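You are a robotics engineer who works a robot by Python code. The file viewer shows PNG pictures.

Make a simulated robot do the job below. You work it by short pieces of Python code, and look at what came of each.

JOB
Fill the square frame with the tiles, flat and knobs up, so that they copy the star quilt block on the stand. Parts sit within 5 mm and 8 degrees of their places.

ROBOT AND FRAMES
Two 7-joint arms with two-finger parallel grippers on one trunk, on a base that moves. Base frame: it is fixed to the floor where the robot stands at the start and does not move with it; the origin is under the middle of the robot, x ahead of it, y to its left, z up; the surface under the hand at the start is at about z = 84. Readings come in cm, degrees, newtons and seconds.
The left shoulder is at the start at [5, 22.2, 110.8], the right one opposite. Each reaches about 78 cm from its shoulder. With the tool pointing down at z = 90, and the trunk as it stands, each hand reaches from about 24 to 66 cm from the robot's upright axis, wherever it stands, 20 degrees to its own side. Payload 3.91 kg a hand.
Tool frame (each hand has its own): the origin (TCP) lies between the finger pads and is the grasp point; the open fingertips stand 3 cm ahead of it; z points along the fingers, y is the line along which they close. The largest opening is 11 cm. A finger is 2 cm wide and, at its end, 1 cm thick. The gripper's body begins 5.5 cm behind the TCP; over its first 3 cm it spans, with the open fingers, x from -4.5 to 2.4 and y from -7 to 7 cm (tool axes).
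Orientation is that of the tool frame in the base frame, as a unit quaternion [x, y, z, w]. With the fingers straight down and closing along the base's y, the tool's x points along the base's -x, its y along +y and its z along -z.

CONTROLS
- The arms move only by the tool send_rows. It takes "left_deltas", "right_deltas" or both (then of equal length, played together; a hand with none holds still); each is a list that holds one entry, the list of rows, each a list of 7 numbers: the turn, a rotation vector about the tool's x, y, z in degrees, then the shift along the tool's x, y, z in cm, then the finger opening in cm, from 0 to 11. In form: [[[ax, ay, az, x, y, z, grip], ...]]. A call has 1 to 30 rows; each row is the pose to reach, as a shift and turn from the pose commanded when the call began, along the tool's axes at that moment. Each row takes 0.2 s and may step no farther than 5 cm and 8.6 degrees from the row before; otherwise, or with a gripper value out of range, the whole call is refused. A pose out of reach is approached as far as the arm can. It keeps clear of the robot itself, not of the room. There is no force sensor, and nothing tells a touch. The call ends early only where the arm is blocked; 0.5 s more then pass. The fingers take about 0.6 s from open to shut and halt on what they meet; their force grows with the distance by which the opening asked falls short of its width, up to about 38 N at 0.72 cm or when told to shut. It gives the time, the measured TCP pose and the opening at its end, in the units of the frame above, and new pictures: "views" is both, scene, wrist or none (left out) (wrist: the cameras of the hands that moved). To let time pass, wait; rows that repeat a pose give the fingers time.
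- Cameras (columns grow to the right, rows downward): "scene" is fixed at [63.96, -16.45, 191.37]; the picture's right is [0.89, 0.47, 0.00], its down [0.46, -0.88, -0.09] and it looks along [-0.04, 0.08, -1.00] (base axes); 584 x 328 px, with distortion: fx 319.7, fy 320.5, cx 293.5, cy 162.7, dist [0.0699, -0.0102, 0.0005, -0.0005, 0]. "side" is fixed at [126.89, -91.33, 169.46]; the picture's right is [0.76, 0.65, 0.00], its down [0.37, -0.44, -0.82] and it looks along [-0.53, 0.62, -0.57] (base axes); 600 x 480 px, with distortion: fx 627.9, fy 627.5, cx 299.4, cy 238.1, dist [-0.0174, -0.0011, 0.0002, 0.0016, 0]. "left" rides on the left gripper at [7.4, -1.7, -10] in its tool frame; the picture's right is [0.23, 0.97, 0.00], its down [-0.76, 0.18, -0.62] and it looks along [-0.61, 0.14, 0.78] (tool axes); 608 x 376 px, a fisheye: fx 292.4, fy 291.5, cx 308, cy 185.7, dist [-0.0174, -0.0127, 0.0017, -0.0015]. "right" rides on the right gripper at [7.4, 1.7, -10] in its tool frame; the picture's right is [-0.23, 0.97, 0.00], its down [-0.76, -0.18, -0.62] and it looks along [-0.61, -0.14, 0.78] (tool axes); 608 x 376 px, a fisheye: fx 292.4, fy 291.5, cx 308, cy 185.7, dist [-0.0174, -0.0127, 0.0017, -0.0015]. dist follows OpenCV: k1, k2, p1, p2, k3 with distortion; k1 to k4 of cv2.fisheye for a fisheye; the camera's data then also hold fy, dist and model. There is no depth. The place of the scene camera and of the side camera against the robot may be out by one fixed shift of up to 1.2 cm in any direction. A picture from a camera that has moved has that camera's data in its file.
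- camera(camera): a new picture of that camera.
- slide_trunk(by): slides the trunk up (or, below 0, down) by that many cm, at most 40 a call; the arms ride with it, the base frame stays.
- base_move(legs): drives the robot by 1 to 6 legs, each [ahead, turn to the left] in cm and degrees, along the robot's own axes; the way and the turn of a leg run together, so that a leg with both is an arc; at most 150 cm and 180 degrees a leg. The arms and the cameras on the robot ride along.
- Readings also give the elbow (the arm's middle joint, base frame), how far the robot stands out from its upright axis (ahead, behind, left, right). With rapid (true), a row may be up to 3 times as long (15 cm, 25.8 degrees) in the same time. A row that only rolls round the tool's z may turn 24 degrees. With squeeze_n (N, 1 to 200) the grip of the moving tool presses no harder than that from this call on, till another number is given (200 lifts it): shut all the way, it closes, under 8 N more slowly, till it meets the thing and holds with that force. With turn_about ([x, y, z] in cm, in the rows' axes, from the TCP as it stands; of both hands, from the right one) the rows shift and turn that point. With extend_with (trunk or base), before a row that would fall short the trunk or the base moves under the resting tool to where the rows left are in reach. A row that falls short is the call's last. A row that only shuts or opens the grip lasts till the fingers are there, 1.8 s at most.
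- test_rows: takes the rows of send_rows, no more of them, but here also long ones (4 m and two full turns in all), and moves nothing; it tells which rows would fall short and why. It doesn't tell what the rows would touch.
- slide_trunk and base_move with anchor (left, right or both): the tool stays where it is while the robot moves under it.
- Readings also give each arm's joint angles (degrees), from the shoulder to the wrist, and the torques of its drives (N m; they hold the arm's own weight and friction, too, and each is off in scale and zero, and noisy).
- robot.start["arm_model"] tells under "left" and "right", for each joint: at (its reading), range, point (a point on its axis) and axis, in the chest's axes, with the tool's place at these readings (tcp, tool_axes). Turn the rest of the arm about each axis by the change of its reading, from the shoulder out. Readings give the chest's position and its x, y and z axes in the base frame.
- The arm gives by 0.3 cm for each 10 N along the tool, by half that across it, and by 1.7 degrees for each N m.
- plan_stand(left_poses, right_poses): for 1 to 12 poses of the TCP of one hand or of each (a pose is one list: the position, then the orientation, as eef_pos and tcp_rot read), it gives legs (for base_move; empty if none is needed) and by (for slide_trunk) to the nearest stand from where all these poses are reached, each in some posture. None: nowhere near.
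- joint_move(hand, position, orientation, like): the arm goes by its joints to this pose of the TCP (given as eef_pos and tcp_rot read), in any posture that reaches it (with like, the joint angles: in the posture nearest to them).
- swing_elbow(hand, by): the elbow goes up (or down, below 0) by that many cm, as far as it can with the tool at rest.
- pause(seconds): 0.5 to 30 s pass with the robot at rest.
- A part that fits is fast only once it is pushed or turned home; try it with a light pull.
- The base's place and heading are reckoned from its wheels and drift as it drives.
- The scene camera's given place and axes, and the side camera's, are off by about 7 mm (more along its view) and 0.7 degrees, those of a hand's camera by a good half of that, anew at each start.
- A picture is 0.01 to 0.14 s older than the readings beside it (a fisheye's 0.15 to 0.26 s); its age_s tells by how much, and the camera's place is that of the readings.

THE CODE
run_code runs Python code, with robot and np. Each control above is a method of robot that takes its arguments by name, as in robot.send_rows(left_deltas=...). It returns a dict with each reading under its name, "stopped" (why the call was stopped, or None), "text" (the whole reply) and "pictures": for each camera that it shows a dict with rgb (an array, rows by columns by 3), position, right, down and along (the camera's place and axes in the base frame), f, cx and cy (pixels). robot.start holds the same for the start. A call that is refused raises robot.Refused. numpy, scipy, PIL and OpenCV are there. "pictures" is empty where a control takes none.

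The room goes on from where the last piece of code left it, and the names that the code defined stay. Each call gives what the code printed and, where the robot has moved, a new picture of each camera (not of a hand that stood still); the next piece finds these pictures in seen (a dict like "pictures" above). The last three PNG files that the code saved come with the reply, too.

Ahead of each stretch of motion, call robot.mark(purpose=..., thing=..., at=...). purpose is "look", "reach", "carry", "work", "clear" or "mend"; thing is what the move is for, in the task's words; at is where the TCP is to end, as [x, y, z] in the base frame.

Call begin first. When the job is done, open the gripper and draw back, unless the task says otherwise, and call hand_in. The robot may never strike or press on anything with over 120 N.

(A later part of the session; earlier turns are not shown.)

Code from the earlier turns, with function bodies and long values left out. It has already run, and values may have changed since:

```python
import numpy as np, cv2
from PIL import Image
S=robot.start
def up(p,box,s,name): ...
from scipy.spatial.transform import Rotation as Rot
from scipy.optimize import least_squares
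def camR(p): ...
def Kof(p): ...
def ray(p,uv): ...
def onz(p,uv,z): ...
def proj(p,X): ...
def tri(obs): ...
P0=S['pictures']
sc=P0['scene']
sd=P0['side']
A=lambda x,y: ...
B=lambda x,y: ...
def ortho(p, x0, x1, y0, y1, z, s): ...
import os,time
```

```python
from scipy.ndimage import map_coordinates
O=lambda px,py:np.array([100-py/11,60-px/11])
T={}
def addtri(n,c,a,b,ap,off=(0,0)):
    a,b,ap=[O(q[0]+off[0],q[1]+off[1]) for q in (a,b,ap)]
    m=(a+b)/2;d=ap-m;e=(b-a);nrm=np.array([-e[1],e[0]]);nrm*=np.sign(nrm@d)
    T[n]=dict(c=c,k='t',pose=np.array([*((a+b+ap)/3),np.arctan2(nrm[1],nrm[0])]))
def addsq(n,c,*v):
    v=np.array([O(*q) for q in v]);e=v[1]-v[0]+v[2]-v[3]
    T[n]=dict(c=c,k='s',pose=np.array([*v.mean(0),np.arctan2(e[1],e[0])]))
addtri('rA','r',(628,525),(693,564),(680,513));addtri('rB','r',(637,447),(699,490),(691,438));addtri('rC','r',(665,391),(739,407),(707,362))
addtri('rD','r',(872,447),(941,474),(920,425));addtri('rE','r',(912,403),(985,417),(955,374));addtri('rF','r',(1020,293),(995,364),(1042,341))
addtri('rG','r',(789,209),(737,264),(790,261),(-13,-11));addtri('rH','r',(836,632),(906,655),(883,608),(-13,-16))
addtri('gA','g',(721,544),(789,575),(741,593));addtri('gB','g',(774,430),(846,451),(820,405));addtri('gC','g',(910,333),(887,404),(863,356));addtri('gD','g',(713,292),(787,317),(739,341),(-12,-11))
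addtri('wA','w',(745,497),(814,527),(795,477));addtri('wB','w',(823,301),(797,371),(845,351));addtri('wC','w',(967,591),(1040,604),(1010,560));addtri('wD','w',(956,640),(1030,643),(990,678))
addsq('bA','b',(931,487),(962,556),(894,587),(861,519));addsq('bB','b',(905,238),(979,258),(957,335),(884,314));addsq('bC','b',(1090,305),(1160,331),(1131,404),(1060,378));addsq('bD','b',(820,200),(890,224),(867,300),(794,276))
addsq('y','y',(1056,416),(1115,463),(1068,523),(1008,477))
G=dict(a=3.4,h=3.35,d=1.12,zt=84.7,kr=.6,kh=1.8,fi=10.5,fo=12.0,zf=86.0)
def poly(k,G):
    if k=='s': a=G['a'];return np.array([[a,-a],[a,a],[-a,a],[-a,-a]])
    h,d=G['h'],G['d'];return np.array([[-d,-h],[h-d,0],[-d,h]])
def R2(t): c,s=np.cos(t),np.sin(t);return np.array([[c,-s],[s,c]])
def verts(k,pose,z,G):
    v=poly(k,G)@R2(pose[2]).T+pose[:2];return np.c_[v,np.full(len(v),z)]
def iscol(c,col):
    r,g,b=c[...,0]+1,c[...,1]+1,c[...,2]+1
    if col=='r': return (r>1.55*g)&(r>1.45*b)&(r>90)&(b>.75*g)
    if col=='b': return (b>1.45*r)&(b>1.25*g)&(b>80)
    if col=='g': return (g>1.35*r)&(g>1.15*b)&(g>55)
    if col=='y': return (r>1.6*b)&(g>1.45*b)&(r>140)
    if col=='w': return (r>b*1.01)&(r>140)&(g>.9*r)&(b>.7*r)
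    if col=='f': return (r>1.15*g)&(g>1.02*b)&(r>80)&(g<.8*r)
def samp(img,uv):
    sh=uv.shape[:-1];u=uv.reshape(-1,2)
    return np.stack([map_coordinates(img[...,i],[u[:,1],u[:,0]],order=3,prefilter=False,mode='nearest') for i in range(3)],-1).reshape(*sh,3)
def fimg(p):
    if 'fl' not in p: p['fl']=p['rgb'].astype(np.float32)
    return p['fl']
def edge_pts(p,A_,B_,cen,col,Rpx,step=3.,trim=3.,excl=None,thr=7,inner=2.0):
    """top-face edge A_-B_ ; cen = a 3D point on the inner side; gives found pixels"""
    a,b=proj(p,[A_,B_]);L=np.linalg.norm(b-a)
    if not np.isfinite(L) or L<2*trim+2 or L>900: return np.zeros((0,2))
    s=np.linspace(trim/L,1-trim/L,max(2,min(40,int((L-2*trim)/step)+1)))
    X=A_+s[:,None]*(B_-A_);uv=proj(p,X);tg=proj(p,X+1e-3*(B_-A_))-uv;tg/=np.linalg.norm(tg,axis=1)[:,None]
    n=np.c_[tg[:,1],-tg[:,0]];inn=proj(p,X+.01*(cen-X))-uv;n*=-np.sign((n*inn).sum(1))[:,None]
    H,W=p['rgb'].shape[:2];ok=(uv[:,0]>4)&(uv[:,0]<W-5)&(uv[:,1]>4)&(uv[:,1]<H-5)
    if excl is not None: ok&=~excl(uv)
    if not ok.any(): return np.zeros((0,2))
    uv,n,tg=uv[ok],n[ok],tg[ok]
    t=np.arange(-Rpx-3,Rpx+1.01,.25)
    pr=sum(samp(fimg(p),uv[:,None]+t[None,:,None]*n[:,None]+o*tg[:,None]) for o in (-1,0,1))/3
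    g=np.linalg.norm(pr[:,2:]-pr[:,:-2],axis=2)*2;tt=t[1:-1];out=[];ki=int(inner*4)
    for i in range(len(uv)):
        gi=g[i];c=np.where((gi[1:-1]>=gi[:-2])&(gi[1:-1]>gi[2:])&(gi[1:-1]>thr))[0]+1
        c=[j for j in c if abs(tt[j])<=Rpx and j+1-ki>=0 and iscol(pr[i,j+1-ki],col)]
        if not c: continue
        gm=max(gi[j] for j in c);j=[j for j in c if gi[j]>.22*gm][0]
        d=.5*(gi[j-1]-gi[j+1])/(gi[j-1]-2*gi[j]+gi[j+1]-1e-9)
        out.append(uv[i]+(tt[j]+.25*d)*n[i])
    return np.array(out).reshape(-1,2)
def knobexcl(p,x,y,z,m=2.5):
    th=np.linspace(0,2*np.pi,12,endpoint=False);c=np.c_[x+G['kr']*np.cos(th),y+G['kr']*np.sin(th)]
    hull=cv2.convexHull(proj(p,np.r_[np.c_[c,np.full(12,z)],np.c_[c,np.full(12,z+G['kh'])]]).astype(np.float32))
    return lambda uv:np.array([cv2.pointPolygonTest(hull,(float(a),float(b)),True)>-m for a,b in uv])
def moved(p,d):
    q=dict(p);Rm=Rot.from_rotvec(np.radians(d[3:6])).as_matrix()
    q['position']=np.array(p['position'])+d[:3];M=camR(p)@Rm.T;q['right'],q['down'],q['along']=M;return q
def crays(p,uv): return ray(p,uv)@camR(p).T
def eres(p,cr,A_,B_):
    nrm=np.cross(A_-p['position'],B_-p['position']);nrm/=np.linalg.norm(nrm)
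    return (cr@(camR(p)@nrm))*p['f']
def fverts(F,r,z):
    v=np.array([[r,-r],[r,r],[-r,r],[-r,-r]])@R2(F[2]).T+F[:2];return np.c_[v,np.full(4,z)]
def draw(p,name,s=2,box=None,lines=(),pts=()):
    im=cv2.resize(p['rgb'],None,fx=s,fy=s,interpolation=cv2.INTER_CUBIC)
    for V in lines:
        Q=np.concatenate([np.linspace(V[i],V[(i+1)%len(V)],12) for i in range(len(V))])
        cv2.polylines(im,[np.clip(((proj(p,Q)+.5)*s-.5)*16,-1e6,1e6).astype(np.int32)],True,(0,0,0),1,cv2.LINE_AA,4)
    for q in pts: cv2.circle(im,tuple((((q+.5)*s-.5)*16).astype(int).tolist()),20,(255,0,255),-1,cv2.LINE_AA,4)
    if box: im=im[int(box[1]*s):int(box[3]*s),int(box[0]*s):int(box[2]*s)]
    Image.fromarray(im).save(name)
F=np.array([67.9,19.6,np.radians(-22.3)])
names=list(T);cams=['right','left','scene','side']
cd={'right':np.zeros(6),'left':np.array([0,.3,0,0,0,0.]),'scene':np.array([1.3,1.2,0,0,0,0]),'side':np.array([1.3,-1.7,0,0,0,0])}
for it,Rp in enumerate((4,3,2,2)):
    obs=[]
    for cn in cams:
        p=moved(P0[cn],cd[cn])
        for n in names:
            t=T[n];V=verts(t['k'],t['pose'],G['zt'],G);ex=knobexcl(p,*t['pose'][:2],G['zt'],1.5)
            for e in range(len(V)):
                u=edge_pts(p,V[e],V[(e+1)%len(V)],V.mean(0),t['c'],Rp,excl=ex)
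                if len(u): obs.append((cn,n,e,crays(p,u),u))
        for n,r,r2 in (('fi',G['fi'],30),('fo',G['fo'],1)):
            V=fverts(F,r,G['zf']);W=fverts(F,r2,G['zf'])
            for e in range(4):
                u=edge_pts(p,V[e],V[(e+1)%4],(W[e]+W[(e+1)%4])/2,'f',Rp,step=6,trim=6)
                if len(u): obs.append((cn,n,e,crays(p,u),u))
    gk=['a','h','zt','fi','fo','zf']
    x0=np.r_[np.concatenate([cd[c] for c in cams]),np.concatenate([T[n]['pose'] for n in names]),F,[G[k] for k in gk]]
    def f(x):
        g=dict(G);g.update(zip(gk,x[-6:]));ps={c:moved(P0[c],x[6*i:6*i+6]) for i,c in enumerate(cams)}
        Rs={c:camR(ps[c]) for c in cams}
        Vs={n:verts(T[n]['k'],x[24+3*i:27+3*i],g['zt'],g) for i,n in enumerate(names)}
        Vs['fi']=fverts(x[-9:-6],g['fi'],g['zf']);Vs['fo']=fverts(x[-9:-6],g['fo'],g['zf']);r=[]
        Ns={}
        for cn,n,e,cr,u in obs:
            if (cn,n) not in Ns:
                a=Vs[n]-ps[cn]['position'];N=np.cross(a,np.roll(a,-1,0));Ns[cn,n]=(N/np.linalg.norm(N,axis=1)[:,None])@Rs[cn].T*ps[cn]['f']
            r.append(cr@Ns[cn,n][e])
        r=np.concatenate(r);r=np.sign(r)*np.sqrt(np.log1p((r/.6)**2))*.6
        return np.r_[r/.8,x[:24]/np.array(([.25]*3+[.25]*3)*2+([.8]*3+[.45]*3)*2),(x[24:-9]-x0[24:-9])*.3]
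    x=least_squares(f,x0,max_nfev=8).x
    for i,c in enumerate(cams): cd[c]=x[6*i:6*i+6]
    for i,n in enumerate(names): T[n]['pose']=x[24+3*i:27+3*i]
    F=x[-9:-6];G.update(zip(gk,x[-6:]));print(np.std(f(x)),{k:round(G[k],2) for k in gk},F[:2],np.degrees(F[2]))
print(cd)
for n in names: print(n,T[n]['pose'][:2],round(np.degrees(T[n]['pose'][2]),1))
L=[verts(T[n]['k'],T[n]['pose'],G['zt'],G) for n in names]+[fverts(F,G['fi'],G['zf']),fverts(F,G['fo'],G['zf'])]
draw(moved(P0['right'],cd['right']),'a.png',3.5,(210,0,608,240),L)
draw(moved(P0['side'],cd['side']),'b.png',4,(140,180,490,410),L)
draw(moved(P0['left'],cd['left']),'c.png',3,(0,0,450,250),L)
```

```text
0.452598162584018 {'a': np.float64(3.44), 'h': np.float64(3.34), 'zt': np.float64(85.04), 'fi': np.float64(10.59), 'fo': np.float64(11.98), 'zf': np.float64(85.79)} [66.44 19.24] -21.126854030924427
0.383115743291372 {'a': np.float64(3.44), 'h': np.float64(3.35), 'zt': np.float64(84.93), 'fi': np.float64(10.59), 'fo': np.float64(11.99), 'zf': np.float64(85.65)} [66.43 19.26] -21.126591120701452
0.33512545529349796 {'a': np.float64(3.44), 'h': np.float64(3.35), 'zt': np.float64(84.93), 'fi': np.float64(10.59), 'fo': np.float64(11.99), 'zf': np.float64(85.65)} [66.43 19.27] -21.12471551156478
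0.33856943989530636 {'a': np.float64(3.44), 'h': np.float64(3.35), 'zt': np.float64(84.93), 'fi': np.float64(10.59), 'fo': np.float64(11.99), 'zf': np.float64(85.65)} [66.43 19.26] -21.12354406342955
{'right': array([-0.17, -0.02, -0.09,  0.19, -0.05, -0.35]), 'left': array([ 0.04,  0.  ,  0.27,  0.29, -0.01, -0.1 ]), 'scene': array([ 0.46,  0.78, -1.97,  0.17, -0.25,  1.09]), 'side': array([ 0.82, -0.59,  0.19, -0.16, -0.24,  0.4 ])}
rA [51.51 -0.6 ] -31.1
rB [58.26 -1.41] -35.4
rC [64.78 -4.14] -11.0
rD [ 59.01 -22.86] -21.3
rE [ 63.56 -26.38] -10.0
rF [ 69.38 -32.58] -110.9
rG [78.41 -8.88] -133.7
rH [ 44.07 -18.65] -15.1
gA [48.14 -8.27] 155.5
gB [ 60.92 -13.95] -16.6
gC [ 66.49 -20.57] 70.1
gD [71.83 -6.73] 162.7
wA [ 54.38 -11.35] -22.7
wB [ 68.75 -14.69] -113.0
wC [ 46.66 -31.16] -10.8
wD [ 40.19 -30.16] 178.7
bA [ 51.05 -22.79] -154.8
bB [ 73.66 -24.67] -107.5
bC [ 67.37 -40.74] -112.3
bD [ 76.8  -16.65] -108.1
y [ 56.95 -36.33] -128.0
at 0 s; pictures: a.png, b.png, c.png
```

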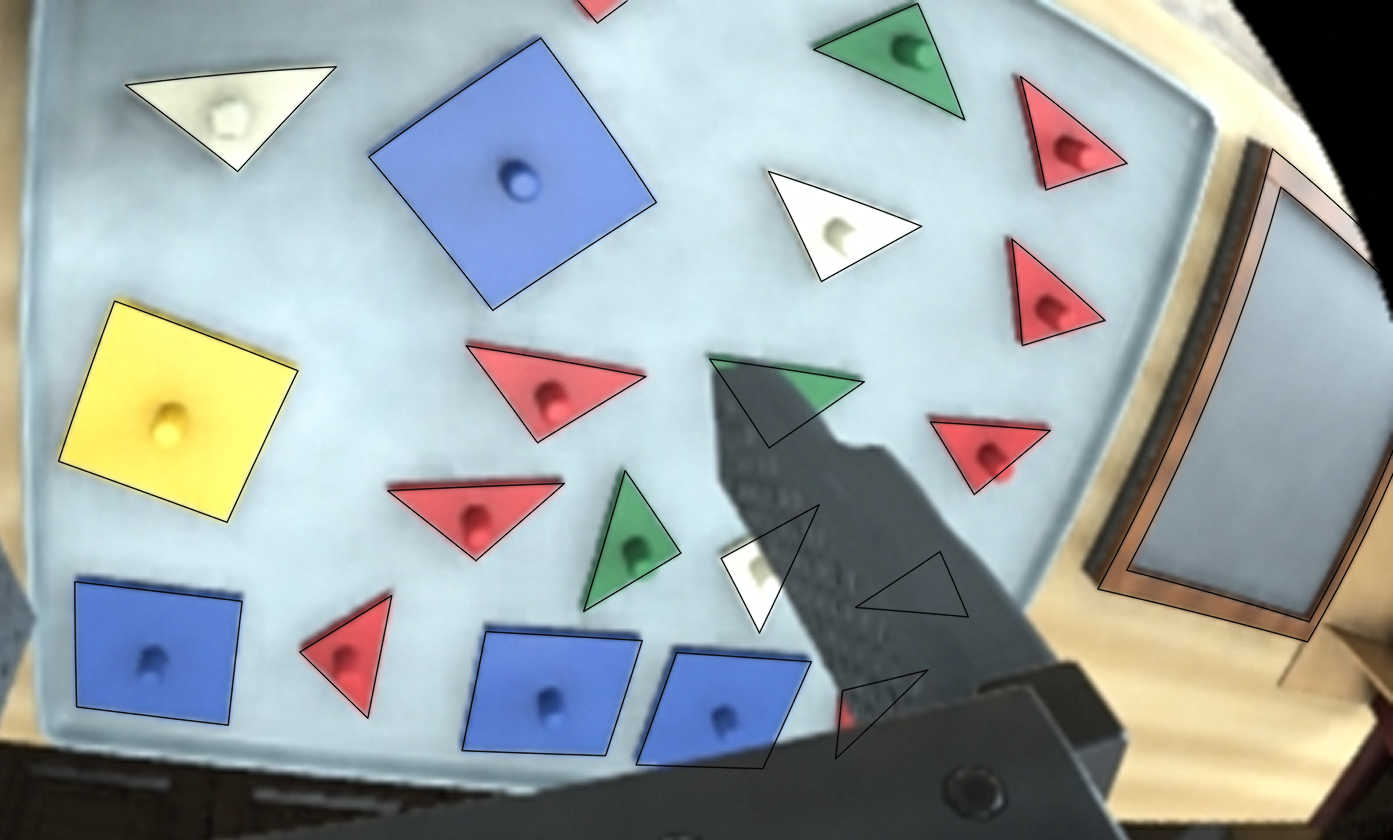

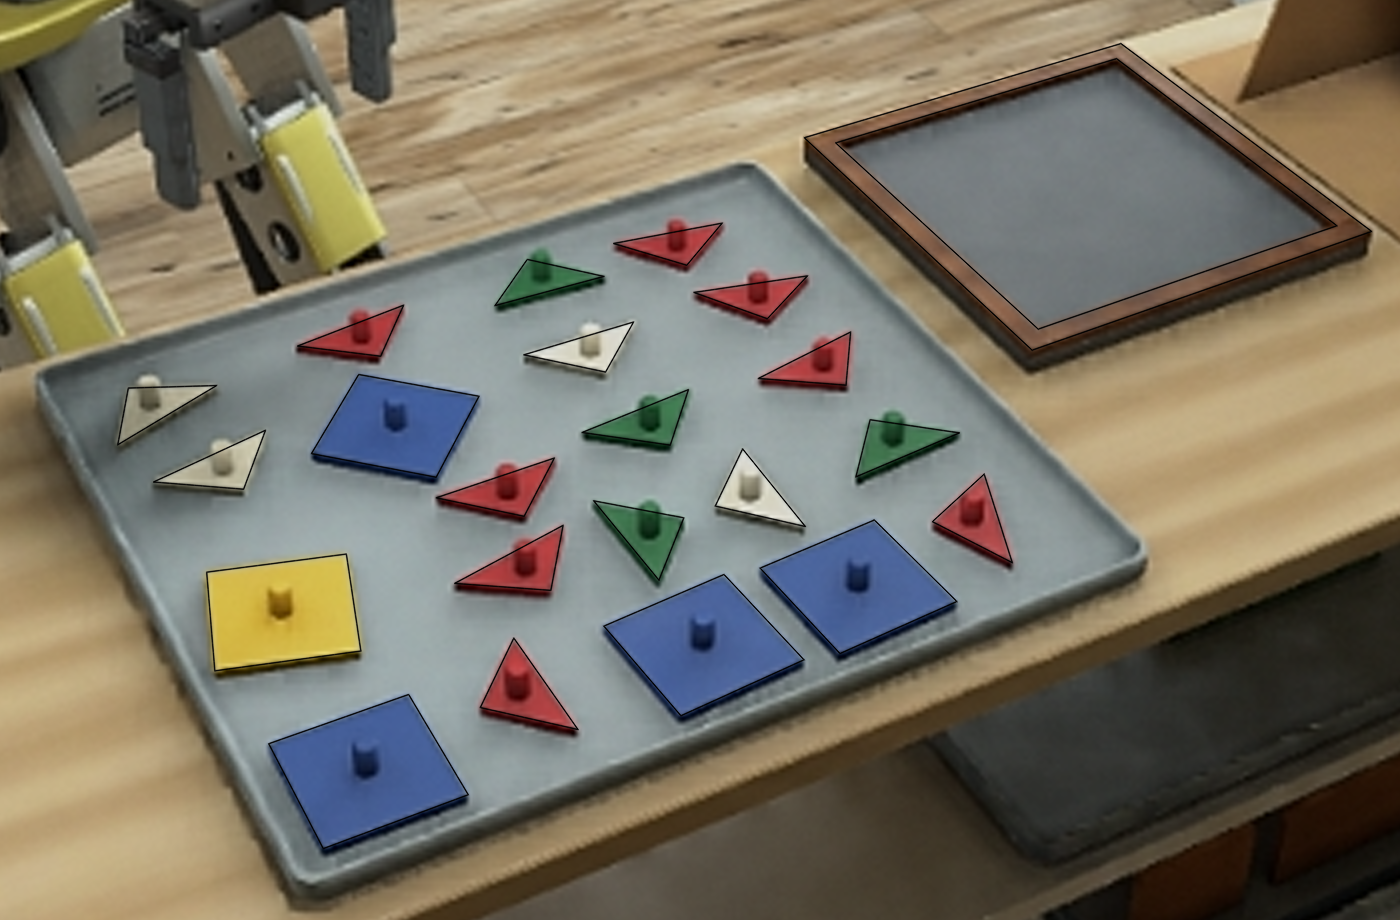

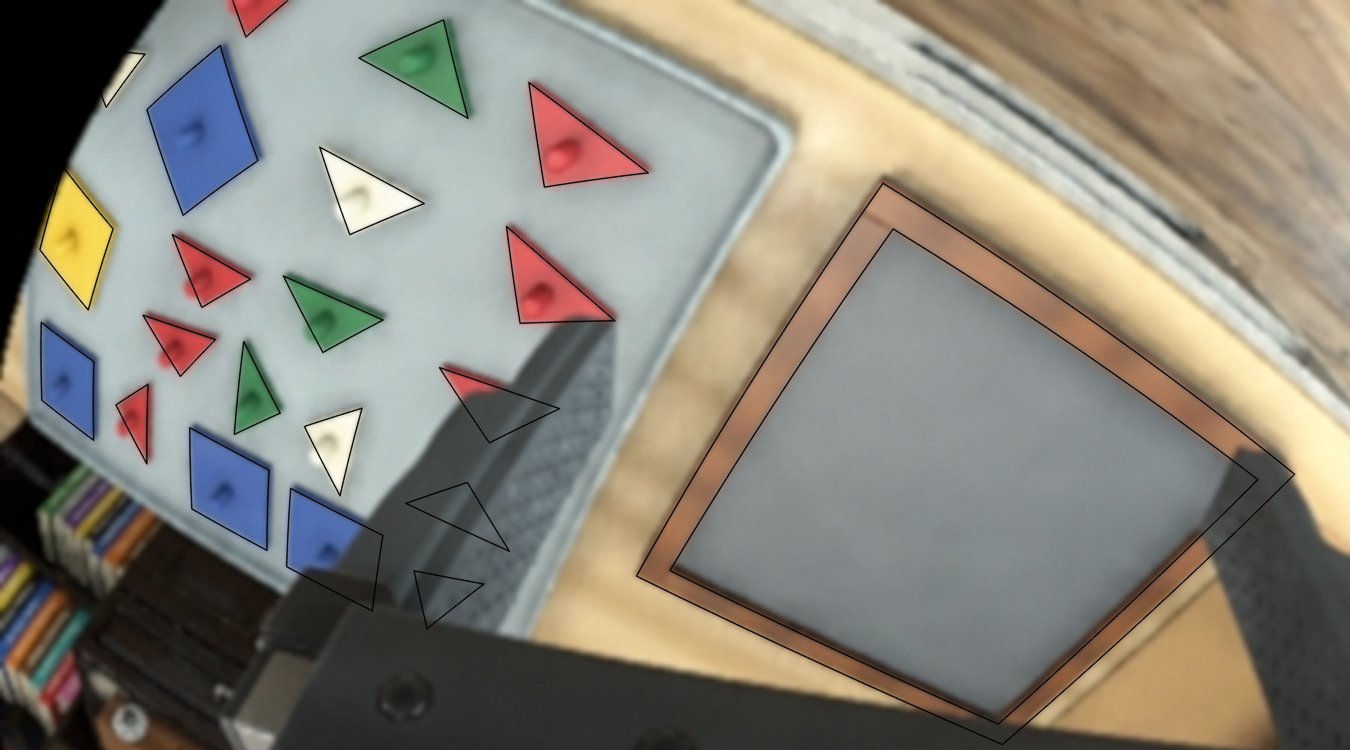

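```python
scc=moved(sc,cd['scene']);sdc=moved(sd,cd['side'])
E=onz(scc,[A(815,3),A(50,628),A(1131,346),A(272,1084)],84);print(E)
vdir=(E[0]-E[1])[:2];vdir/=np.linalg.norm(vdir);udir=np.array([vdir[1],-vdir[0]]);u0=udir@E[0,:2];print(udir,u0,np.degrees(np.arctan2(udir[1],udir[0])))
UV=lambda p:np.array([np.asarray(p)[...,:2]@udir,np.asarray(p)[...,:2]@vdir]).T
for n,a,b in [('board top near',A(783,10),B(578,88)),('board top far',A(1022,276),B(950,292)),('base far',A(856,394),B(790,725)),('base near',A(671,186),B(462,483))]:
    X,e=tri([(scc,a),(sdc,b)]);print(n,X,UV(X),e)
X=onz(sdc,[B(1040,630)],84.2);print(X,UV(X))
for z in (40,45,50,55): print(z,onz(scc,[(960/4,345/4),(925/4,405/4),(858/4,515/4),(828/4,580/4)],z)[:,:2].ravel())
print(onz(scc,[(795/4,595/4),(660/4,515/4)],9))
for z in (75,80,85): print(z,onz(scc,[(670/4,110/4),(540/4,360/4),(495/4,378/4)],z)[:,:2].ravel())
PT=np.array([T[n]['pose'][:2] for n in names]);PF=fverts(F,8.2,0)[:,:2];PFc=fverts(F,7.1,0)[:,:2]
print(UV(PT).T,UV(PFc).T)
allp=np.r_[PT,PFc]
for th in (0,10,20,30,40,50):
    Rb=R2(np.radians(th));foot=np.array([[21,16.5],[21,-16.5],[11,-21],[11,21],[-11,-21]])@Rb.T
    um=(foot@udir).max();best=None
    for cl in (4,6,8):
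        best=None
        for v in np.arange(0,50,.5):
            b=udir*(u0-cl-um)+vdir*v;sh=b+Rb@[5,-22.2];d=np.linalg.norm(allp-sh,axis=1)
            if best is None or d.max()<best[0]: best=(d.max(),d.min(),d[-4:].max(),*b,*UV(sh))
        print(th,cl,np.array(best))
```

```text
[[ 66.16  59.12  84.  ]
 [ 31.59 -28.98  84.  ]
 [107.64  43.2   84.  ]
 [ 69.83 -54.29  84.  ]]
[ 0.93 -0.37] 39.99623121391861 -21.424629160248003
board top near [ 63.87  40.77 107.55] [44.57 61.28] [array([-0.3,  0.1]), array([ 0.3, -0.1])]
board top far [ 88.8   31.05 107.65] [71.32 61.34] [array([ 0.2, -0. ]), array([-0.2,  0.1])]
base far [87.46 27.14 83.89] [71.5  57.21] [array([ 0.1, -0. ]), array([-0.1,  0. ])]
base near [62.46 36.66 83.96] [44.75 56.94] [array([-0.1,  0. ]), array([ 0.1, -0. ])]
[[93.88 43.54 84.2 ]] [[71.49 74.83]]
40 [ 18.71  16.2   18.66   7.87  18.32  -7.38  19.12 -15.73]
45 [ 20.24  15.13  20.19   7.09  19.87  -7.66  20.64 -15.73]
50 [ 21.77  14.07  21.73   6.3   21.41  -7.93  22.16 -15.73]
55 [ 23.3   13.    23.26   5.51  22.95  -8.21  23.67 -15.73]
[[  6.77 -19.82   9.  ]
 [-15.33 -19.08   9.  ]]
75 [ -4.07  14.8   -2.42 -10.85  -4.96 -14.18]
80 [ -1.07  13.47   0.5  -11.06  -1.93 -14.25]
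85 [  1.92  12.14   3.42 -11.27   1.1  -14.31]
[[ 48.17  54.75  61.81  63.29  68.8   76.48  76.24  47.84  47.83  61.81  69.41  69.32  54.77  69.36  54.81  48.43  55.85  77.58  77.6   77.57  66.28]
 [ 18.25  19.97  19.81   0.28  -1.34  -4.99  20.37  -1.27   9.88   9.26   5.14  19.97   9.3   11.43 -11.96 -13.39  -2.57   3.94 -13.31  12.56 -13.01]] [[61.94 61.87 47.67 47.74]
 [35.14 49.34 49.26 35.06]]
0 4 [57.96 24.86 57.6  19.01 19.93 23.18  6.66]
0 6 [59.68 26.91 59.32 16.97 20.2  21.18  6.16]
0 8 [61.42 28.96 61.07 14.93 20.46 19.18  5.66]
10 4 [56.15 22.68 55.81 17.4  18.42 25.31  7.16]
10 6 [57.84 24.73 57.51 15.36 18.68 23.31  6.66]
10 8 [59.56 26.78 59.23 13.31 18.95 21.31  6.16]
20 4 [54.06 20.19 53.85 16.36 16.14 27.77  7.66]
20 6 [55.72 22.23 55.51 14.31 16.4  25.77  7.16]
20 8 [57.41 24.28 57.21 12.27 16.67 23.77  6.66]
30 4 [51.85 17.45 51.85 15.89 13.1  30.48  8.07]
30 6 [53.48 19.5  53.48 13.84 13.37 28.48  7.57]
30 8 [55.13 21.54 55.13 11.8  13.63 26.48  7.07]
40 4 [49.59 14.53 49.59 16.15  9.78 33.35  8.77]
40 6 [51.16 16.56 51.16 14.1  10.04 31.35  8.27]
40 8 [52.77 18.61 52.77 12.06 10.31 29.35  7.77]
50 4 [48.2  12.63 48.2  15.92  6.11 35.22  9.17]
50 6 [49.74 14.63 49.34 14.06  6.84 33.22  9.17]
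50 8 [51.32 16.66 50.92 12.01  7.1  31.22  8.67]
at 0 s; pictures: none, as the robot has not moved
```

```python
AM=S['arm_model']
def fk(h,q,full=False):
    m=AM[h];Rm=np.eye(3);t=np.zeros(3);pts=[];ax=[]
    for i in range(7):
        a=np.array(m['axis'][i]);a/=np.linalg.norm(a);p=np.array(m['point'][i])
        pts.append(Rm@p+t);ax.append(Rm@a)
        r=Rot.from_rotvec(a*np.radians(q[i]-m['at'][i])).as_matrix()
        t=Rm@(p-r@p)+t;Rm=Rm@r
    X=Rm@np.array(m['tcp'])+t;Rt=Rm@np.array(m['tool_axes']).T
    return (X,Rt,np.array(pts),np.array(ax)) if full else (X,Rt)
RD=np.diag([-1.,1,-1])
def Rdown(psi): return Rot.from_euler('z',psi,degrees=True).as_matrix()@RD
def ikpos(h,X,q0,wel=None):
    lo,hi=np.array(AM[h]['range']).T;mid=(lo+hi)/2;hw=(hi-lo)/2
    def f(q):
        x,Rt,pts,ax=fk(h,np.r_[q,0],True)
        return np.r_[(x-X)*5,(Rt[:,2]-[0,0,-1])*300,((q-mid[:6])/hw[:6])**7,max(0,abs(np.sin(np.radians(q[1])))-.85)*4]
    r=least_squares(f,np.clip(q0[:6],lo[:6]+1,hi[:6]-1),bounds=(lo[:6],hi[:6]),max_nfev=60)
    x,Rt,pts,ax=fk(h,np.r_[r.x,0],True);return r.x,np.linalg.norm(x-X),pts[3]
for th,b,zc in [(25,(14,15),110.9),(25,(14.5,15),118.9),(15,(16.5,17.5),116.9)]:
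    print(th,b,zc)
    for n,p in [(n,T[n]['pose'][:2]) for n in ('wD','rH','gA','rA','bC','rG','y')]+[('f%d'%i,PFc[i]) for i in range(4)]:
        for z in (88.3,94):
            X=np.r_[R2(-np.radians(th))@(p-b),z-zc]
            q,e,el=ikpos('right',X,np.array([60,50,-70,80,-90,100.]))
            print(' ',n,z,q.round(0),round(e,2),'elbow z',round(el[2]+zc,1))
```

```text
25 (14, 15) 110.9
  wD 88.3 [ 14. 145. -93. 126. -35.  22.] 0.01 elbow z 133.4
  wD 94 [113. 147. -86. 125. -97. 115.] 1.58 elbow z 101.8
  rH 88.3 [ 65. 136. -90. 142. -93.  65.] 0.01 elbow z 119.4
  rH 94 [ 86. 138. -83. 143. -84.  90.] 0.01 elbow z 112.8
  gA 88.3 [ 16. 121. -43. 144. -90.  52.] 0.66 elbow z 124.9
  gA 94 [ 38. 120. -45. 144. -78.  70.] 0.84 elbow z 122.5
  rA 88.3 [ 80.  87. -89. 140. -97.  85.] 0.0 elbow z 110.3
  rA 94 [103.  87. -97. 140. -86.  93.] 0.0 elbow z 111.4
  bC 88.3 [ 15.  96. -37.  50. -71.  77.] 0.0 elbow z 113.2
  bC 94 [ -9. 110. -33.  51. -46.  74.] 0.0 elbow z 119.7
  rG 88.3 [ 89.  65. -96.  67. -88.  83.] 0.0 elbow z 110.5
  rG 94 [ 104.   64. -108.   68.  -82.   88.] 0.0 elbow z 113.9
  y 88.3 [ 26. 121. -72.  90. -54.  53.] 0.0 elbow z 123.6
  y 94 [ 52. 122. -73.  90. -70.  75.] 0.0 elbow z 120.0
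  f0 88.3 [  92.   51. -100.   89.  -88.   82.] 0.0 elbow z 111.4
  f0 94 [ 103.   51. -105.   89.  -82.   85.] 0.0 elbow z 115.0
  f1 88.3 [  91.   21. -100.   51.  -83.   82.] 0.0 elbow z 110.8
  f1 94 [  98.   21. -104.   51.  -77.   86.] 0.0 elbow z 114.5
  f2 88.3 [  93.   22. -101.   82.  -86.   80.] 0.0 elbow z 112.0
  f2 94 [ 102.   22. -104.   82.  -78.   82.] 0.0 elbow z 116.3
  f3 88.3 [  94.   49. -101.  115.  -92.   81.] 0.0 elbow z 111.8
  f3 94 [ 105.   49. -104.  116.  -82.   83.] 0.0 elbow z 116.0
25 (14.5, 15) 118.9
  wD 88.3 [  8. 128. -95. 122. -34.   7.] 0.0 elbow z 135.7
  wD 94 [ 12. 141. -94. 126. -33.  17.] 0.0 elbow z 140.1
  rH 88.3 [  33.  123.  -90.  137. -111.   36.] 0.0 elbow z 131.0
  rH 94 [ 51. 134. -90. 142. -96.  52.] 0.01 elbow z 130.9
  gA 88.3 [   5.  107.  -48.  141. -114.   50.] 0.0 elbow z 126.3
  gA 94 [  5. 121. -41. 144. -97.  45.] 0.62 elbow z 133.4
  rA 88.3 [  -1.   72.  -20.  135. -118.   89.] 0.02 elbow z 108.9
  rA 94 [   7.   79.  -18.  140. -106.   92.] 0.01 elbow z 112.7
  bC 88.3 [ 17.  88. -45.  46. -71.  69.] 0.0 elbow z 117.1
  bC 94 [-13. 102. -30.  51. -51.  66.] 0.01 elbow z 123.4
  rG 88.3 [  57.   60.  -60.   65. -105.   84.] 0.0 elbow z 110.8
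  rG 94 [  67.   64.  -66.   68. -100.   89.] 0.0 elbow z 113.9
  y 88.3 [ -5. 116. -65.  87. -31.  34.] 0.0 elbow z 130.1
  y 94 [ 19. 120. -73.  90. -50.  47.] 0.0 elbow z 131.6
  f0 88.3 [ 78.  50. -94.  86. -97.  76.] 0.0 elbow z 114.4
  f0 94 [ 88.  51. -98.  89. -91.  80.] 0.0 elbow z 118.0
  f1 88.3 [ 80.  19. -95.  47. -92.  77.] 0.0 elbow z 113.6
  f1 94 [ 87.  21. -98.  52. -86.  81.] 0.0 elbow z 117.3
  f2 88.3 [ 81.  21. -98.  79. -97.  77.] 0.0 elbow z 113.9
  f2 94 [  89.   22. -100.   83.  -89.   79.] 0.0 elbow z 118.3
  f3 88.3 [  78.   48.  -98.  112. -104.   78.] 0.0 elbow z 114.0
  f3 94 [  89.   49. -100.  116.  -96.   80.] 0.0 elbow z 118.1
15 (16.5, 17.5) 116.9
  wD 88.3 [ 28. 129. -89. 122. -77.  30.] 0.0 elbow z 132.1
  wD 94 [ 54. 138. -90. 125. -81.  56.] 0.0 elbow z 129.0
  rH 88.3 [  21.  121.  -70.  137. -102.   39.] 0.0 elbow z 130.1
  rH 94 [ 65. 125. -86. 140. -94.  69.] 0.0 elbow z 123.6
  gA 88.3 [  -4.  102.  -28.  140. -108.   61.] 0.0 elbow z 121.8
  gA 94 [ -3. 121. -23. 144. -90.  50.] 0.01 elbow z 131.5
  rA 88.3 [  22.   67.  -39.  135. -115.   95.] 0.0 elbow z 105.8
  rA 94 [  44.   73.  -50.  138. -102.   95.] 0.0 elbow z 110.6
  bC 88.3 [  36.   70.  -22.   41. -112.   88.] 0.0 elbow z 109.2
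  bC 94 [  39.   73.  -17.   45. -116.   96.] 0.0 elbow z 110.7
  rG 88.3 [ 80.  51. -93.  61. -90.  78.] 0.0 elbow z 113.4
  rG 94 [ 90.  53. -99.  64. -86.  82.] 0.0 elbow z 116.7
  y 88.3 [-14. 115. -44.  85. -44.  42.] 0.0 elbow z 127.7
  y 94 [ -3. 121. -49.  87. -44.  49.] 0.0 elbow z 130.7
  f0 88.3 [ 83.  40. -97.  84. -94.  78.] 0.0 elbow z 113.6
  f0 94 [  92.   41. -101.   86.  -88.   81.] 0.0 elbow z 117.4
  f1 88.3 [ 82.   8. -96.  43. -90.  79.] 0.0 elbow z 112.6
  f1 94 [  90.   10. -100.   48.  -83.   82.] 0.0 elbow z 116.6
  f2 88.3 [ 84.  12. -99.  78. -94.  78.] 0.0 elbow z 113.3
  f2 94 [  93.   13. -101.   81.  -86.   80.] 0.0 elbow z 117.9
  f3 88.3 [  83.   39. -100.  111. -101.   79.] 0.0 elbow z 113.4
  f3 94 [  93.   39. -102.  114.  -91.   80.] 0.0 elbow z 118.0
at 0 s; pictures: none, as the robot has not moved
```

```python
def rows_for(p0,R0,poses,grips):
    out=[]
    for (p,Rm),g in zip(poses,grips):
        out.append([*np.degrees(Rot.from_matrix(R0.T@Rm).as_rotvec()),*(R0.T@(np.array(p)-p0)),float(g)])
    return [[float(v) for v in r] for r in out]
TH=np.degrees(np.arctan2(udir[1],udir[0]))
def stand(th,ush,vsh):
    return udir*ush+vdir*vsh-R2(np.radians(th))@[5,-22.2]
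p0=np.array([50.55,-28.45,108.3]);R0=Rdown(0)
def test_stand(th,b,seq,dz=0):
    P=[];
    for xy,z,side in seq:
        P.append((np.r_[R2(-np.radians(th))@(np.array(xy)-b)+[.05,-.1],z-dz],Rdown(side+TH-th-180)))
    r=robot.test_rows(right_deltas=[rows_for(p0,R0,P,[3]*len(P))]);return r['text']
th=14;b=stand(th,24.3,7.);print(b,UV(b),u0-((np.array([[21,16.5],[21,-16.5]])@R2(np.radians(th)).T+b)@udir).max())
xy=lambda n:T[n]['pose'][:2]
pre=[(xy('rD'),100,130),(xy('rD'),94,60),(xy('rD'),92,0)]
print(test_stand(th,b,pre+[(xy('bC'),92,0),(xy('bC'),88.2,0),(xy('bC'),93,0),(PFc[1],93,0),(PFc[1],88.2,0),(PFc[1],93,0),(xy('wD'),93,0),(xy('wD'),88.2,0),(xy('wD'),93,0),(PFc[2],93,0),(PFc[2],88.2,0)]))
print(test_stand(th,b,pre+[(xy('rH'),92,0),(xy('rH'),88.2,0),(xy('rH'),93,0),(PFc[3],93,0),(PFc[3],88.2,0),(PFc[3],93,0),(xy('gA'),93,0),(xy('gA'),88.2,0),(xy('gA'),93,0),(PFc[2],93,90),(xy('rA'),93,90),(xy('rA'),88.2,90),(xy('rG'),93,0),(xy('rG'),88,0)]))
print(onz(sdc,[(450,143),(475,140),(405,118),(575,240)],0))
```

```text
[14.96 17.97] [ 7.36 22.19] 5.962071448093511
right hand would fall short: row 3, 4, 5, 6, 7, 8, 9, 10, 11, 12, 13, 14 (row 3: joint 7 at its end (1 is at the shoulder); short by 1.0 cm and 144.0 degrees; another posture of the arm reaches the last pose; with extend_with the robot looks for a place from which the rows are in reach)
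right hand would fall short: row 3, 4, 5, 6, 7, 8, 9, 10, 11, 12, 13, 14, 16, 17 (row 3: joint 7 at its end (1 is at the shoulder); short by 1.0 cm and 144.0 degrees; another posture of the arm reaches the last pose; with extend_with the robot looks for a place from which the rows are in reach)
[[-25.76 223.06   0.  ]
 [-16.43 236.52   0.  ]
 [-65.57 235.46   0.  ]
 [ 69.02 173.02   0.  ]]
at 0 s; pictures: scene, side
```

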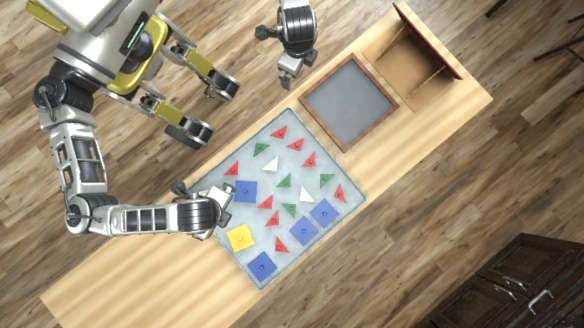

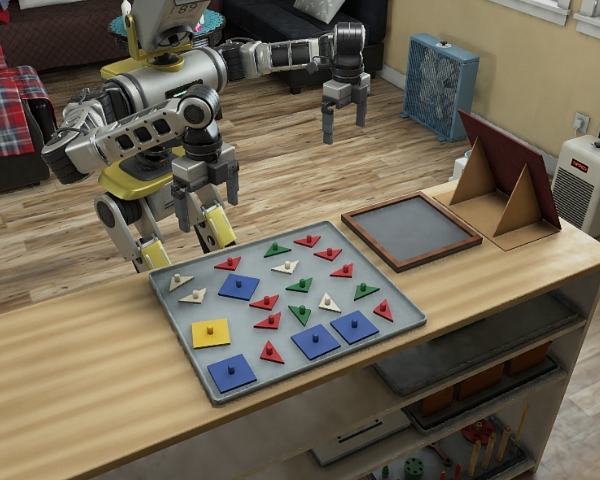

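```python
def test_stand(th,b,seq,dz=0):
    rows=[]
    for xy_,z,side in seq:
        p=np.r_[R2(-np.radians(th))@(np.array(xy_)-b)+[.05,-.1],z-dz]
        rows.append([0.,0.,float(-(side+TH-th-180)),*map(float,R0.T@(p-p0)),3.])
    return robot.test_rows(right_deltas=[rows])['text']
for s in (0,90,145):
    pre=[(xy('rD'),100,150),(xy('rD'),92,s)]
    print(s,test_stand(th,b,pre+[(xy('bC'),92,s),(xy('bC'),88.2,s),(xy('bC'),93,s),(PFc[1],93,s),(PFc[1],88.2,s),(PFc[1],93,s),(xy('wD'),93,s),(xy('wD'),88.2,s),(xy('wD'),93,s),(PFc[2],93,s),(PFc[2],88.2,s)]))
    print(s,test_stand(th,b,pre+[(xy('rH'),92,s),(xy('rH'),88.2,s),(xy('rH'),93,s),(PFc[3],93,s),(PFc[3],88.2,s),(PFc[3],93,s),(xy('gA'),93,s),(xy('gA'),88.2,s),(xy('gA'),93,s),(PFc[2],93,s),(xy('rA'),93,s),(xy('rA'),88.2,s),(xy('rG'),93,s),(xy('rG'),88,s)]))
# hand cameras in the tool frame
def mount(h):
    p=P0[h];Rt=Rot.from_quat(S[h+'_tcp_rot']).as_matrix();return camR(p)@Rt
print(mount('left'),mount('right'))
W3=lambda u,v,z:np.r_[udir*u+vdir*v,z]
board=np.array([W3(44.6,61.5,107.6),W3(71.4,61.5,107.6),W3(71.4,75,84.3),W3(44.6,75,84.3)])
bpts=np.array([board[0]*(1-a)*(1-c)+board[1]*a*(1-c)+board[2]*a*c+board[3]*(1-a)*c for a in np.linspace(0,1,7) for c in np.linspace(0,1,7)])
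Rb3=Rot.from_euler('z',th,degrees=True).as_matrix();ch=np.r_[b,110.87]
ML=mount('left')
def lcam(q):
    X,Rt,pts,ax=fk('left',q,True);X=Rb3@X+ch;Rt=Rb3@Rt;p=dict(P0['left']);p['position']=X+Rt@[7.4,-1.7,-10];p['right'],p['down'],p['along']=ML@Rt.T
    return p,X,Rt,pts@Rb3.T+ch
lo,hi=np.array(AM['left']['range']).T;q0=np.array(AM['left']['at'])
inner=board.mean(0)+(board-board.mean(0))*.9
def cost(q):
    p,X,Rt,pts=lcam(q);uv=proj(p,inner)
    d=p['position']-board.mean(0);cs=(d@W3(0,.866,.5))/np.linalg.norm(d)
    hand=np.array([X+Rt@np.array(o) for o in [(0,7,3),(0,-7,3),(-4.5,7,-6),(-4.5,-7,-6),(9,-2,-10),(0,0,-19)]]+[pts[3],(pts[3]+pts[5])/2])
    dm=np.linalg.norm(hand[:,None]-bpts[None],axis=2).min(1)
    return np.r_[(1-cs)*14,np.maximum(0,205-uv[:,0])*.2,np.maximum(0,uv[:,0]-415)*.2,np.maximum(0,14-uv[:,1])*.2,np.maximum(0,uv[:,1]-205)*.2,np.maximum(0,10-dm),(q-q0)/50]
for q_i in (q0,np.array([100,35,-80,35,-85,95,-40.]),np.array([100,35,-80,35,-85,95,-170.])):
    r=least_squares(cost,np.clip(q_i,lo+np.array([10,10,10,25,10,6,10])+.1,hi-8.1),bounds=(lo+np.array([10,10,10,25,10,6,10]),hi-8))
    p,X,Rt,pts=lcam(r.x);d=p['position']-board.mean(0)
    print(r.cost,r.x.round(0),'tcp',UV(X),X[2],'cam',UV(p['position']),p['position'][2],'angle',np.degrees(np.arccos(d@W3(0,.866,.5)/np.linalg.norm(d))),proj(p,inner).round(0).ravel())
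    print(Rt)
```

```text
0 every row is in reach
0 every row is in reach
90 every row is in reach
90 every row is in reach
145 every row is in reach
145 every row is in reach
[[ 0.23  0.97 -0.  ]
 [-0.76  0.18 -0.62]
 [-0.61  0.14  0.78]] [[-0.23  0.97 -0.  ]
 [-0.76 -0.18 -0.62]
 [-0.61 -0.14  0.78]]
4.479517221037768 [ 91.  31. -59.  27. -60.  85. -28.] tcp [45.52 81.05] 109.60608883914703 cam [43.33 89.84] 118.29570070059559 angle 29.624885048758443 [415. 205. 396.  17. 226.  40. 205. 205.]
[[ 0.75 -0.42  0.51]
 [ 0.09 -0.7  -0.71]
 [ 0.65  0.58 -0.49]]
4.479517228546543 [ 91.  31. -59.  27. -60.  85. -28.] tcp [45.52 81.05] 109.60689107678152 cam [43.33 89.84] 118.2972292537699 angle 29.625247152742645 [415. 205. 396.  17. 226.  40. 205. 205.]
[[ 0.75 -0.42  0.51]
 [ 0.09 -0.7  -0.71]
 [ 0.65  0.58 -0.49]]
4.479517442262898 [ 91.  31. -59.  27. -60.  85. -28.] tcp [45.52 81.05] 109.60653056059289 cam [43.33 89.84] 118.29654337119136 angle 29.62508444732717 [415. 205. 396.  17. 226.  40. 205. 205.]
[[ 0.75 -0.42  0.51]
 [ 0.09 -0.7  -0.71]
 [ 0.65  0.58 -0.49]]
at 0 s; pictures: scene, side
```

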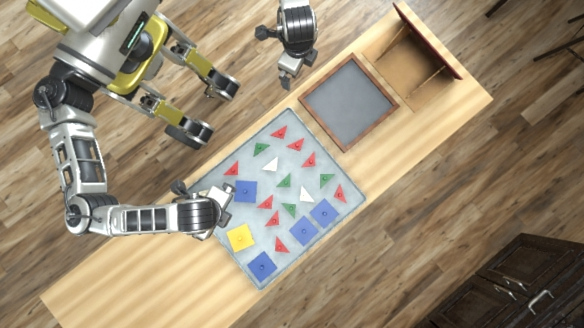

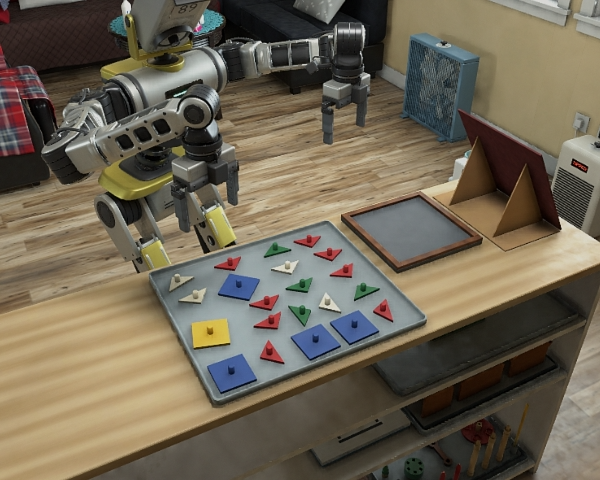

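```python
def cost2(q):
    c=cost(q);c[0]*=.4;return c
r=least_squares(cost2,r.x,bounds=(lo+np.array([10,10,10,28,10,6,10]),hi-8)) if r.x[3]>28 else least_squares(cost2,r.x+[0,0,0,3,0,0,0],bounds=(lo+np.array([10,10,10,28,10,6,10]),hi-8))
qL=r.x;p,X,Rt,pts=lcam(qL);d=p['position']-board.mean(0)
print(qL.round(0),'tcp',UV(X),X[2],'angle',np.degrees(np.arccos(d@W3(0,.866,.5)/np.linalg.norm(d))),proj(p,inner).round(0).ravel())
XL,RL,ptsL,_=fk('left',qL,True);XL=XL+[0,0,110.87];print(XL,np.degrees(Rot.from_matrix(RD.T@RL).magnitude()))
XR=np.r_[R2(-np.radians(th))@(xy('bA')-b),102.];sideR=135;psiR=sideR+TH-th-180;print(XR,psiR)
dirn=np.degrees(np.arctan2(b[1],b[0]));Lg=np.linalg.norm(b)
path=[(0,0,a) for a in np.linspace(0,dirn,8)]+[(*(b*s),dirn) for s in np.linspace(0,1,8)]+[(*b,a) for a in np.linspace(dirn,th,12)]
offs=[(0,7,3),(0,-7,3),(-4.5,7,-6),(-4.5,-7,-6),(9,0,-10),(0,0,-19),(0,0,3)]
for nm,X_,R_ in (('L',XL,RL),('R',XR,Rdown(psiR))):
    dm=[]
    for x,y,a in path:
        Hh=np.array([X_+R_@np.array(o) for o in offs]+([ptsL[3]+[0,0,110.87],(ptsL[3]+ptsL[5])/2+[0,0,110.87]] if nm=='L' else []))@Rot.from_euler('z',a,degrees=True).as_matrix().T+[x,y,0]
        dm.append(np.linalg.norm(Hh[:,None]-bpts[None],axis=2).min())
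    print(nm,np.round(dm,0))
def ease(n,k=.25):
    t=(np.arange(n)+.5)/n;v=np.minimum(1,np.minimum(t,1-t)/k);return np.cumsum(v)/v.sum()
pL0=np.array([49.87,13.7,109.5]);rv=np.degrees(Rot.from_matrix(RD.T@RL).as_rotvec())
n=int(np.ceil(np.linalg.norm(rv)/8.3/.8));s=ease(n,.2)
rowsL=[[*map(float,rv*a),*map(float,RD.T@(XL-pL0)*a),11.] for a in s]
rowsR=[[0.,0.,float(-psiR*a),*map(float,RD.T@(XR-p0)*a),float(11-8*a)] for a in s]
print(n,robot.test_rows(left_deltas=[rowsL],right_deltas=[rowsR])['text'])
```

```text
[ 94.  42. -51.  30. -56.  96. -97.] tcp [36.04 84.26] 116.95969140973439 angle 47.06778209531944 [415.  57. 293.  14. 276. 133. 363. 205.]
[ 59.35  33.95 116.96] 102.95028408018509
[ 25.16 -48.28 102.  ] -80.424629160248
L [11. 12. 15. 23. 31. 39. 48. 56. 56. 56. 55. 54. 54. 54. 53. 53. 53. 50. 47. 44. 41. 38. 35. 32. 29. 26. 23. 20.]
R [90. 85. 80. 74. 68. 61. 54. 47. 47. 43. 40. 37. 34. 31. 28. 24. 24. 28. 31. 34. 38. 41. 44. 47. 50. 53. 55. 58.]
16 every row is in reach
at 0 s; pictures: scene, side
```

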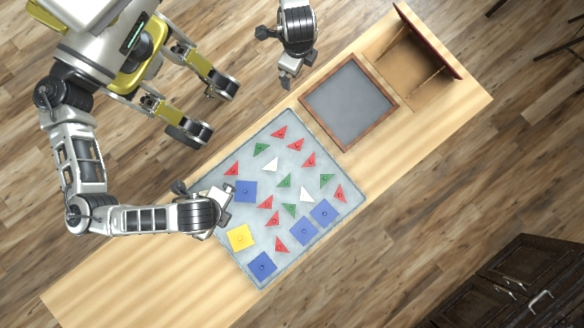

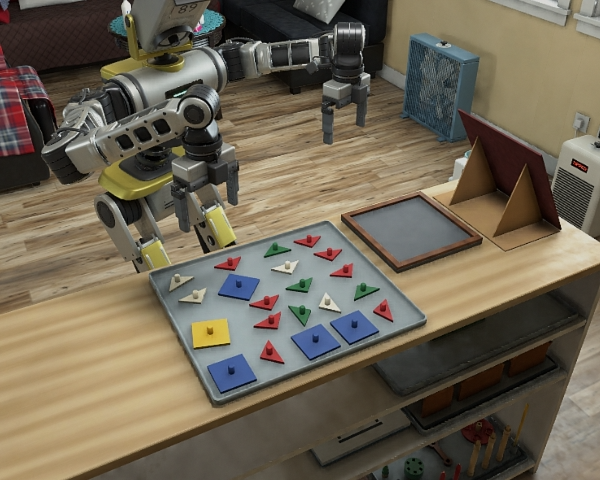

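```python
dm=[]
for row in rowsL:
    R_=RD@Rot.from_rotvec(np.radians(row[:3])).as_matrix();X_=pL0+RD@row[3:6]
    dm.append(np.linalg.norm(np.array([X_+R_@np.array(o) for o in offs])[:,None]-bpts[None],axis=2).min())
print(np.round(dm));assert min(dm)>7
robot.mark(purpose="look",thing="star quilt block on the stand",at=[float(v) for v in Rb3@XL+np.r_[b,0]])
r1=robot.send_rows(left_deltas=[rowsL],right_deltas=[rowsR],views='both');print(r1['text'])
if not r1['stopped']:
    r2=robot.base_move(legs=[[0,float(dirn)],[float(Lg),0],[0,float(th-dirn)]]);print(r2['text'])
    V2={c:robot.camera(camera=c)['pictures'][c] for c in cams}
    up(V2['left'],None,2,'a.png');up(V2['right'],None,2,'b.png')
```

```text
[23. 22. 21. 19. 17. 15. 14. 13. 13. 12. 12. 12. 12. 11. 11. 11.]
clock: 3.9
left_eef_pos: [59.36, 34.04, 117.06]
left_tcp_rot: [-0.533, 0.624, -0.534, -0.205]
left_gripper_width: 11.01
left_joint angles: [98.4, 42.8, -65.8, 28.6, -43.9, 94.5, -99.5]
left_joint torques: [19.72, -2.2, 1.45, 3.89, 0.97, -0.27, -0.09]
left_elbow: [27.64, 41.16, 114.66]
right_eef_pos: [25.11, -48.25, 101.79]
right_tcp_rot: [0.647, 0.763, 0.001, 0.001]
right_gripper_width: 3.04
right_joint angles: [102.0, 106.2, -78.2, 116.1, -82.5, 112.2, -88.4]
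right_joint torques: [1.76, -4.32, 3.91, 0.33, -0.16, 0.0, 0.08]
right_elbow: [-1.19, -51.15, 109.66]
left joints allow a turn about the tool's z of: [70.0, -280.0]
right joints allow a turn about the tool's z of: [260.0, -80.0]
trunk travel left (down, up): [-35.0, 13.2]
robot x, y, heading: [0.25, 0.18, 0.0]
stands out: [66.4, 29.3, 56.0, 56.7]
chest position: [0.07, 0.04, 110.58]
chest axes: [[1.0, 0.0, 0.0], [0.0, 1.0, -0.0001], [0.0, 0.0001, 1.0]]
clock: 9.8
left_eef_pos: [64.06, 64.73, 116.92]
left_tcp_rot: [0.604, -0.555, 0.554, 0.142]
left_gripper_width: 11.01
left_joint angles: [98.5, 42.4, -65.8, 27.9, -44.0, 94.9, -99.5]
left_joint torques: [18.55, -1.76, 1.54, 3.91, 1.03, -0.23, 0.03]
left_elbow: [31.71, 63.4, 114.68]
right_eef_pos: [50.77, -23.35, 101.81]
right_tcp_rot: [0.549, 0.836, 0.002, 0.002]
right_gripper_width: 3.04
right_joint angles: [101.7, 106.1, -78.0, 115.9, -82.4, 112.2, -88.3]
right_joint torques: [1.19, -5.74, 3.59, 0.05, -0.25, 0.01, -0.05]
right_elbow: [25.81, -33.18, 109.74]
trunk travel left (down, up): [-34.8, 13.5]
robot x, y, heading: [14.74, 17.33, 14.0]
stands out: [66.4, 29.3, 56.0, 56.7]
chest position: [14.63, 17.38, 110.48]
chest axes: [[0.9704, 0.2417, 0.0], [-0.2417, 0.9704, 0.0001], [0.0, -0.0001, 1.0]]
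at 10 s; pictures: scene, right, left, side, a.png, b.png
```

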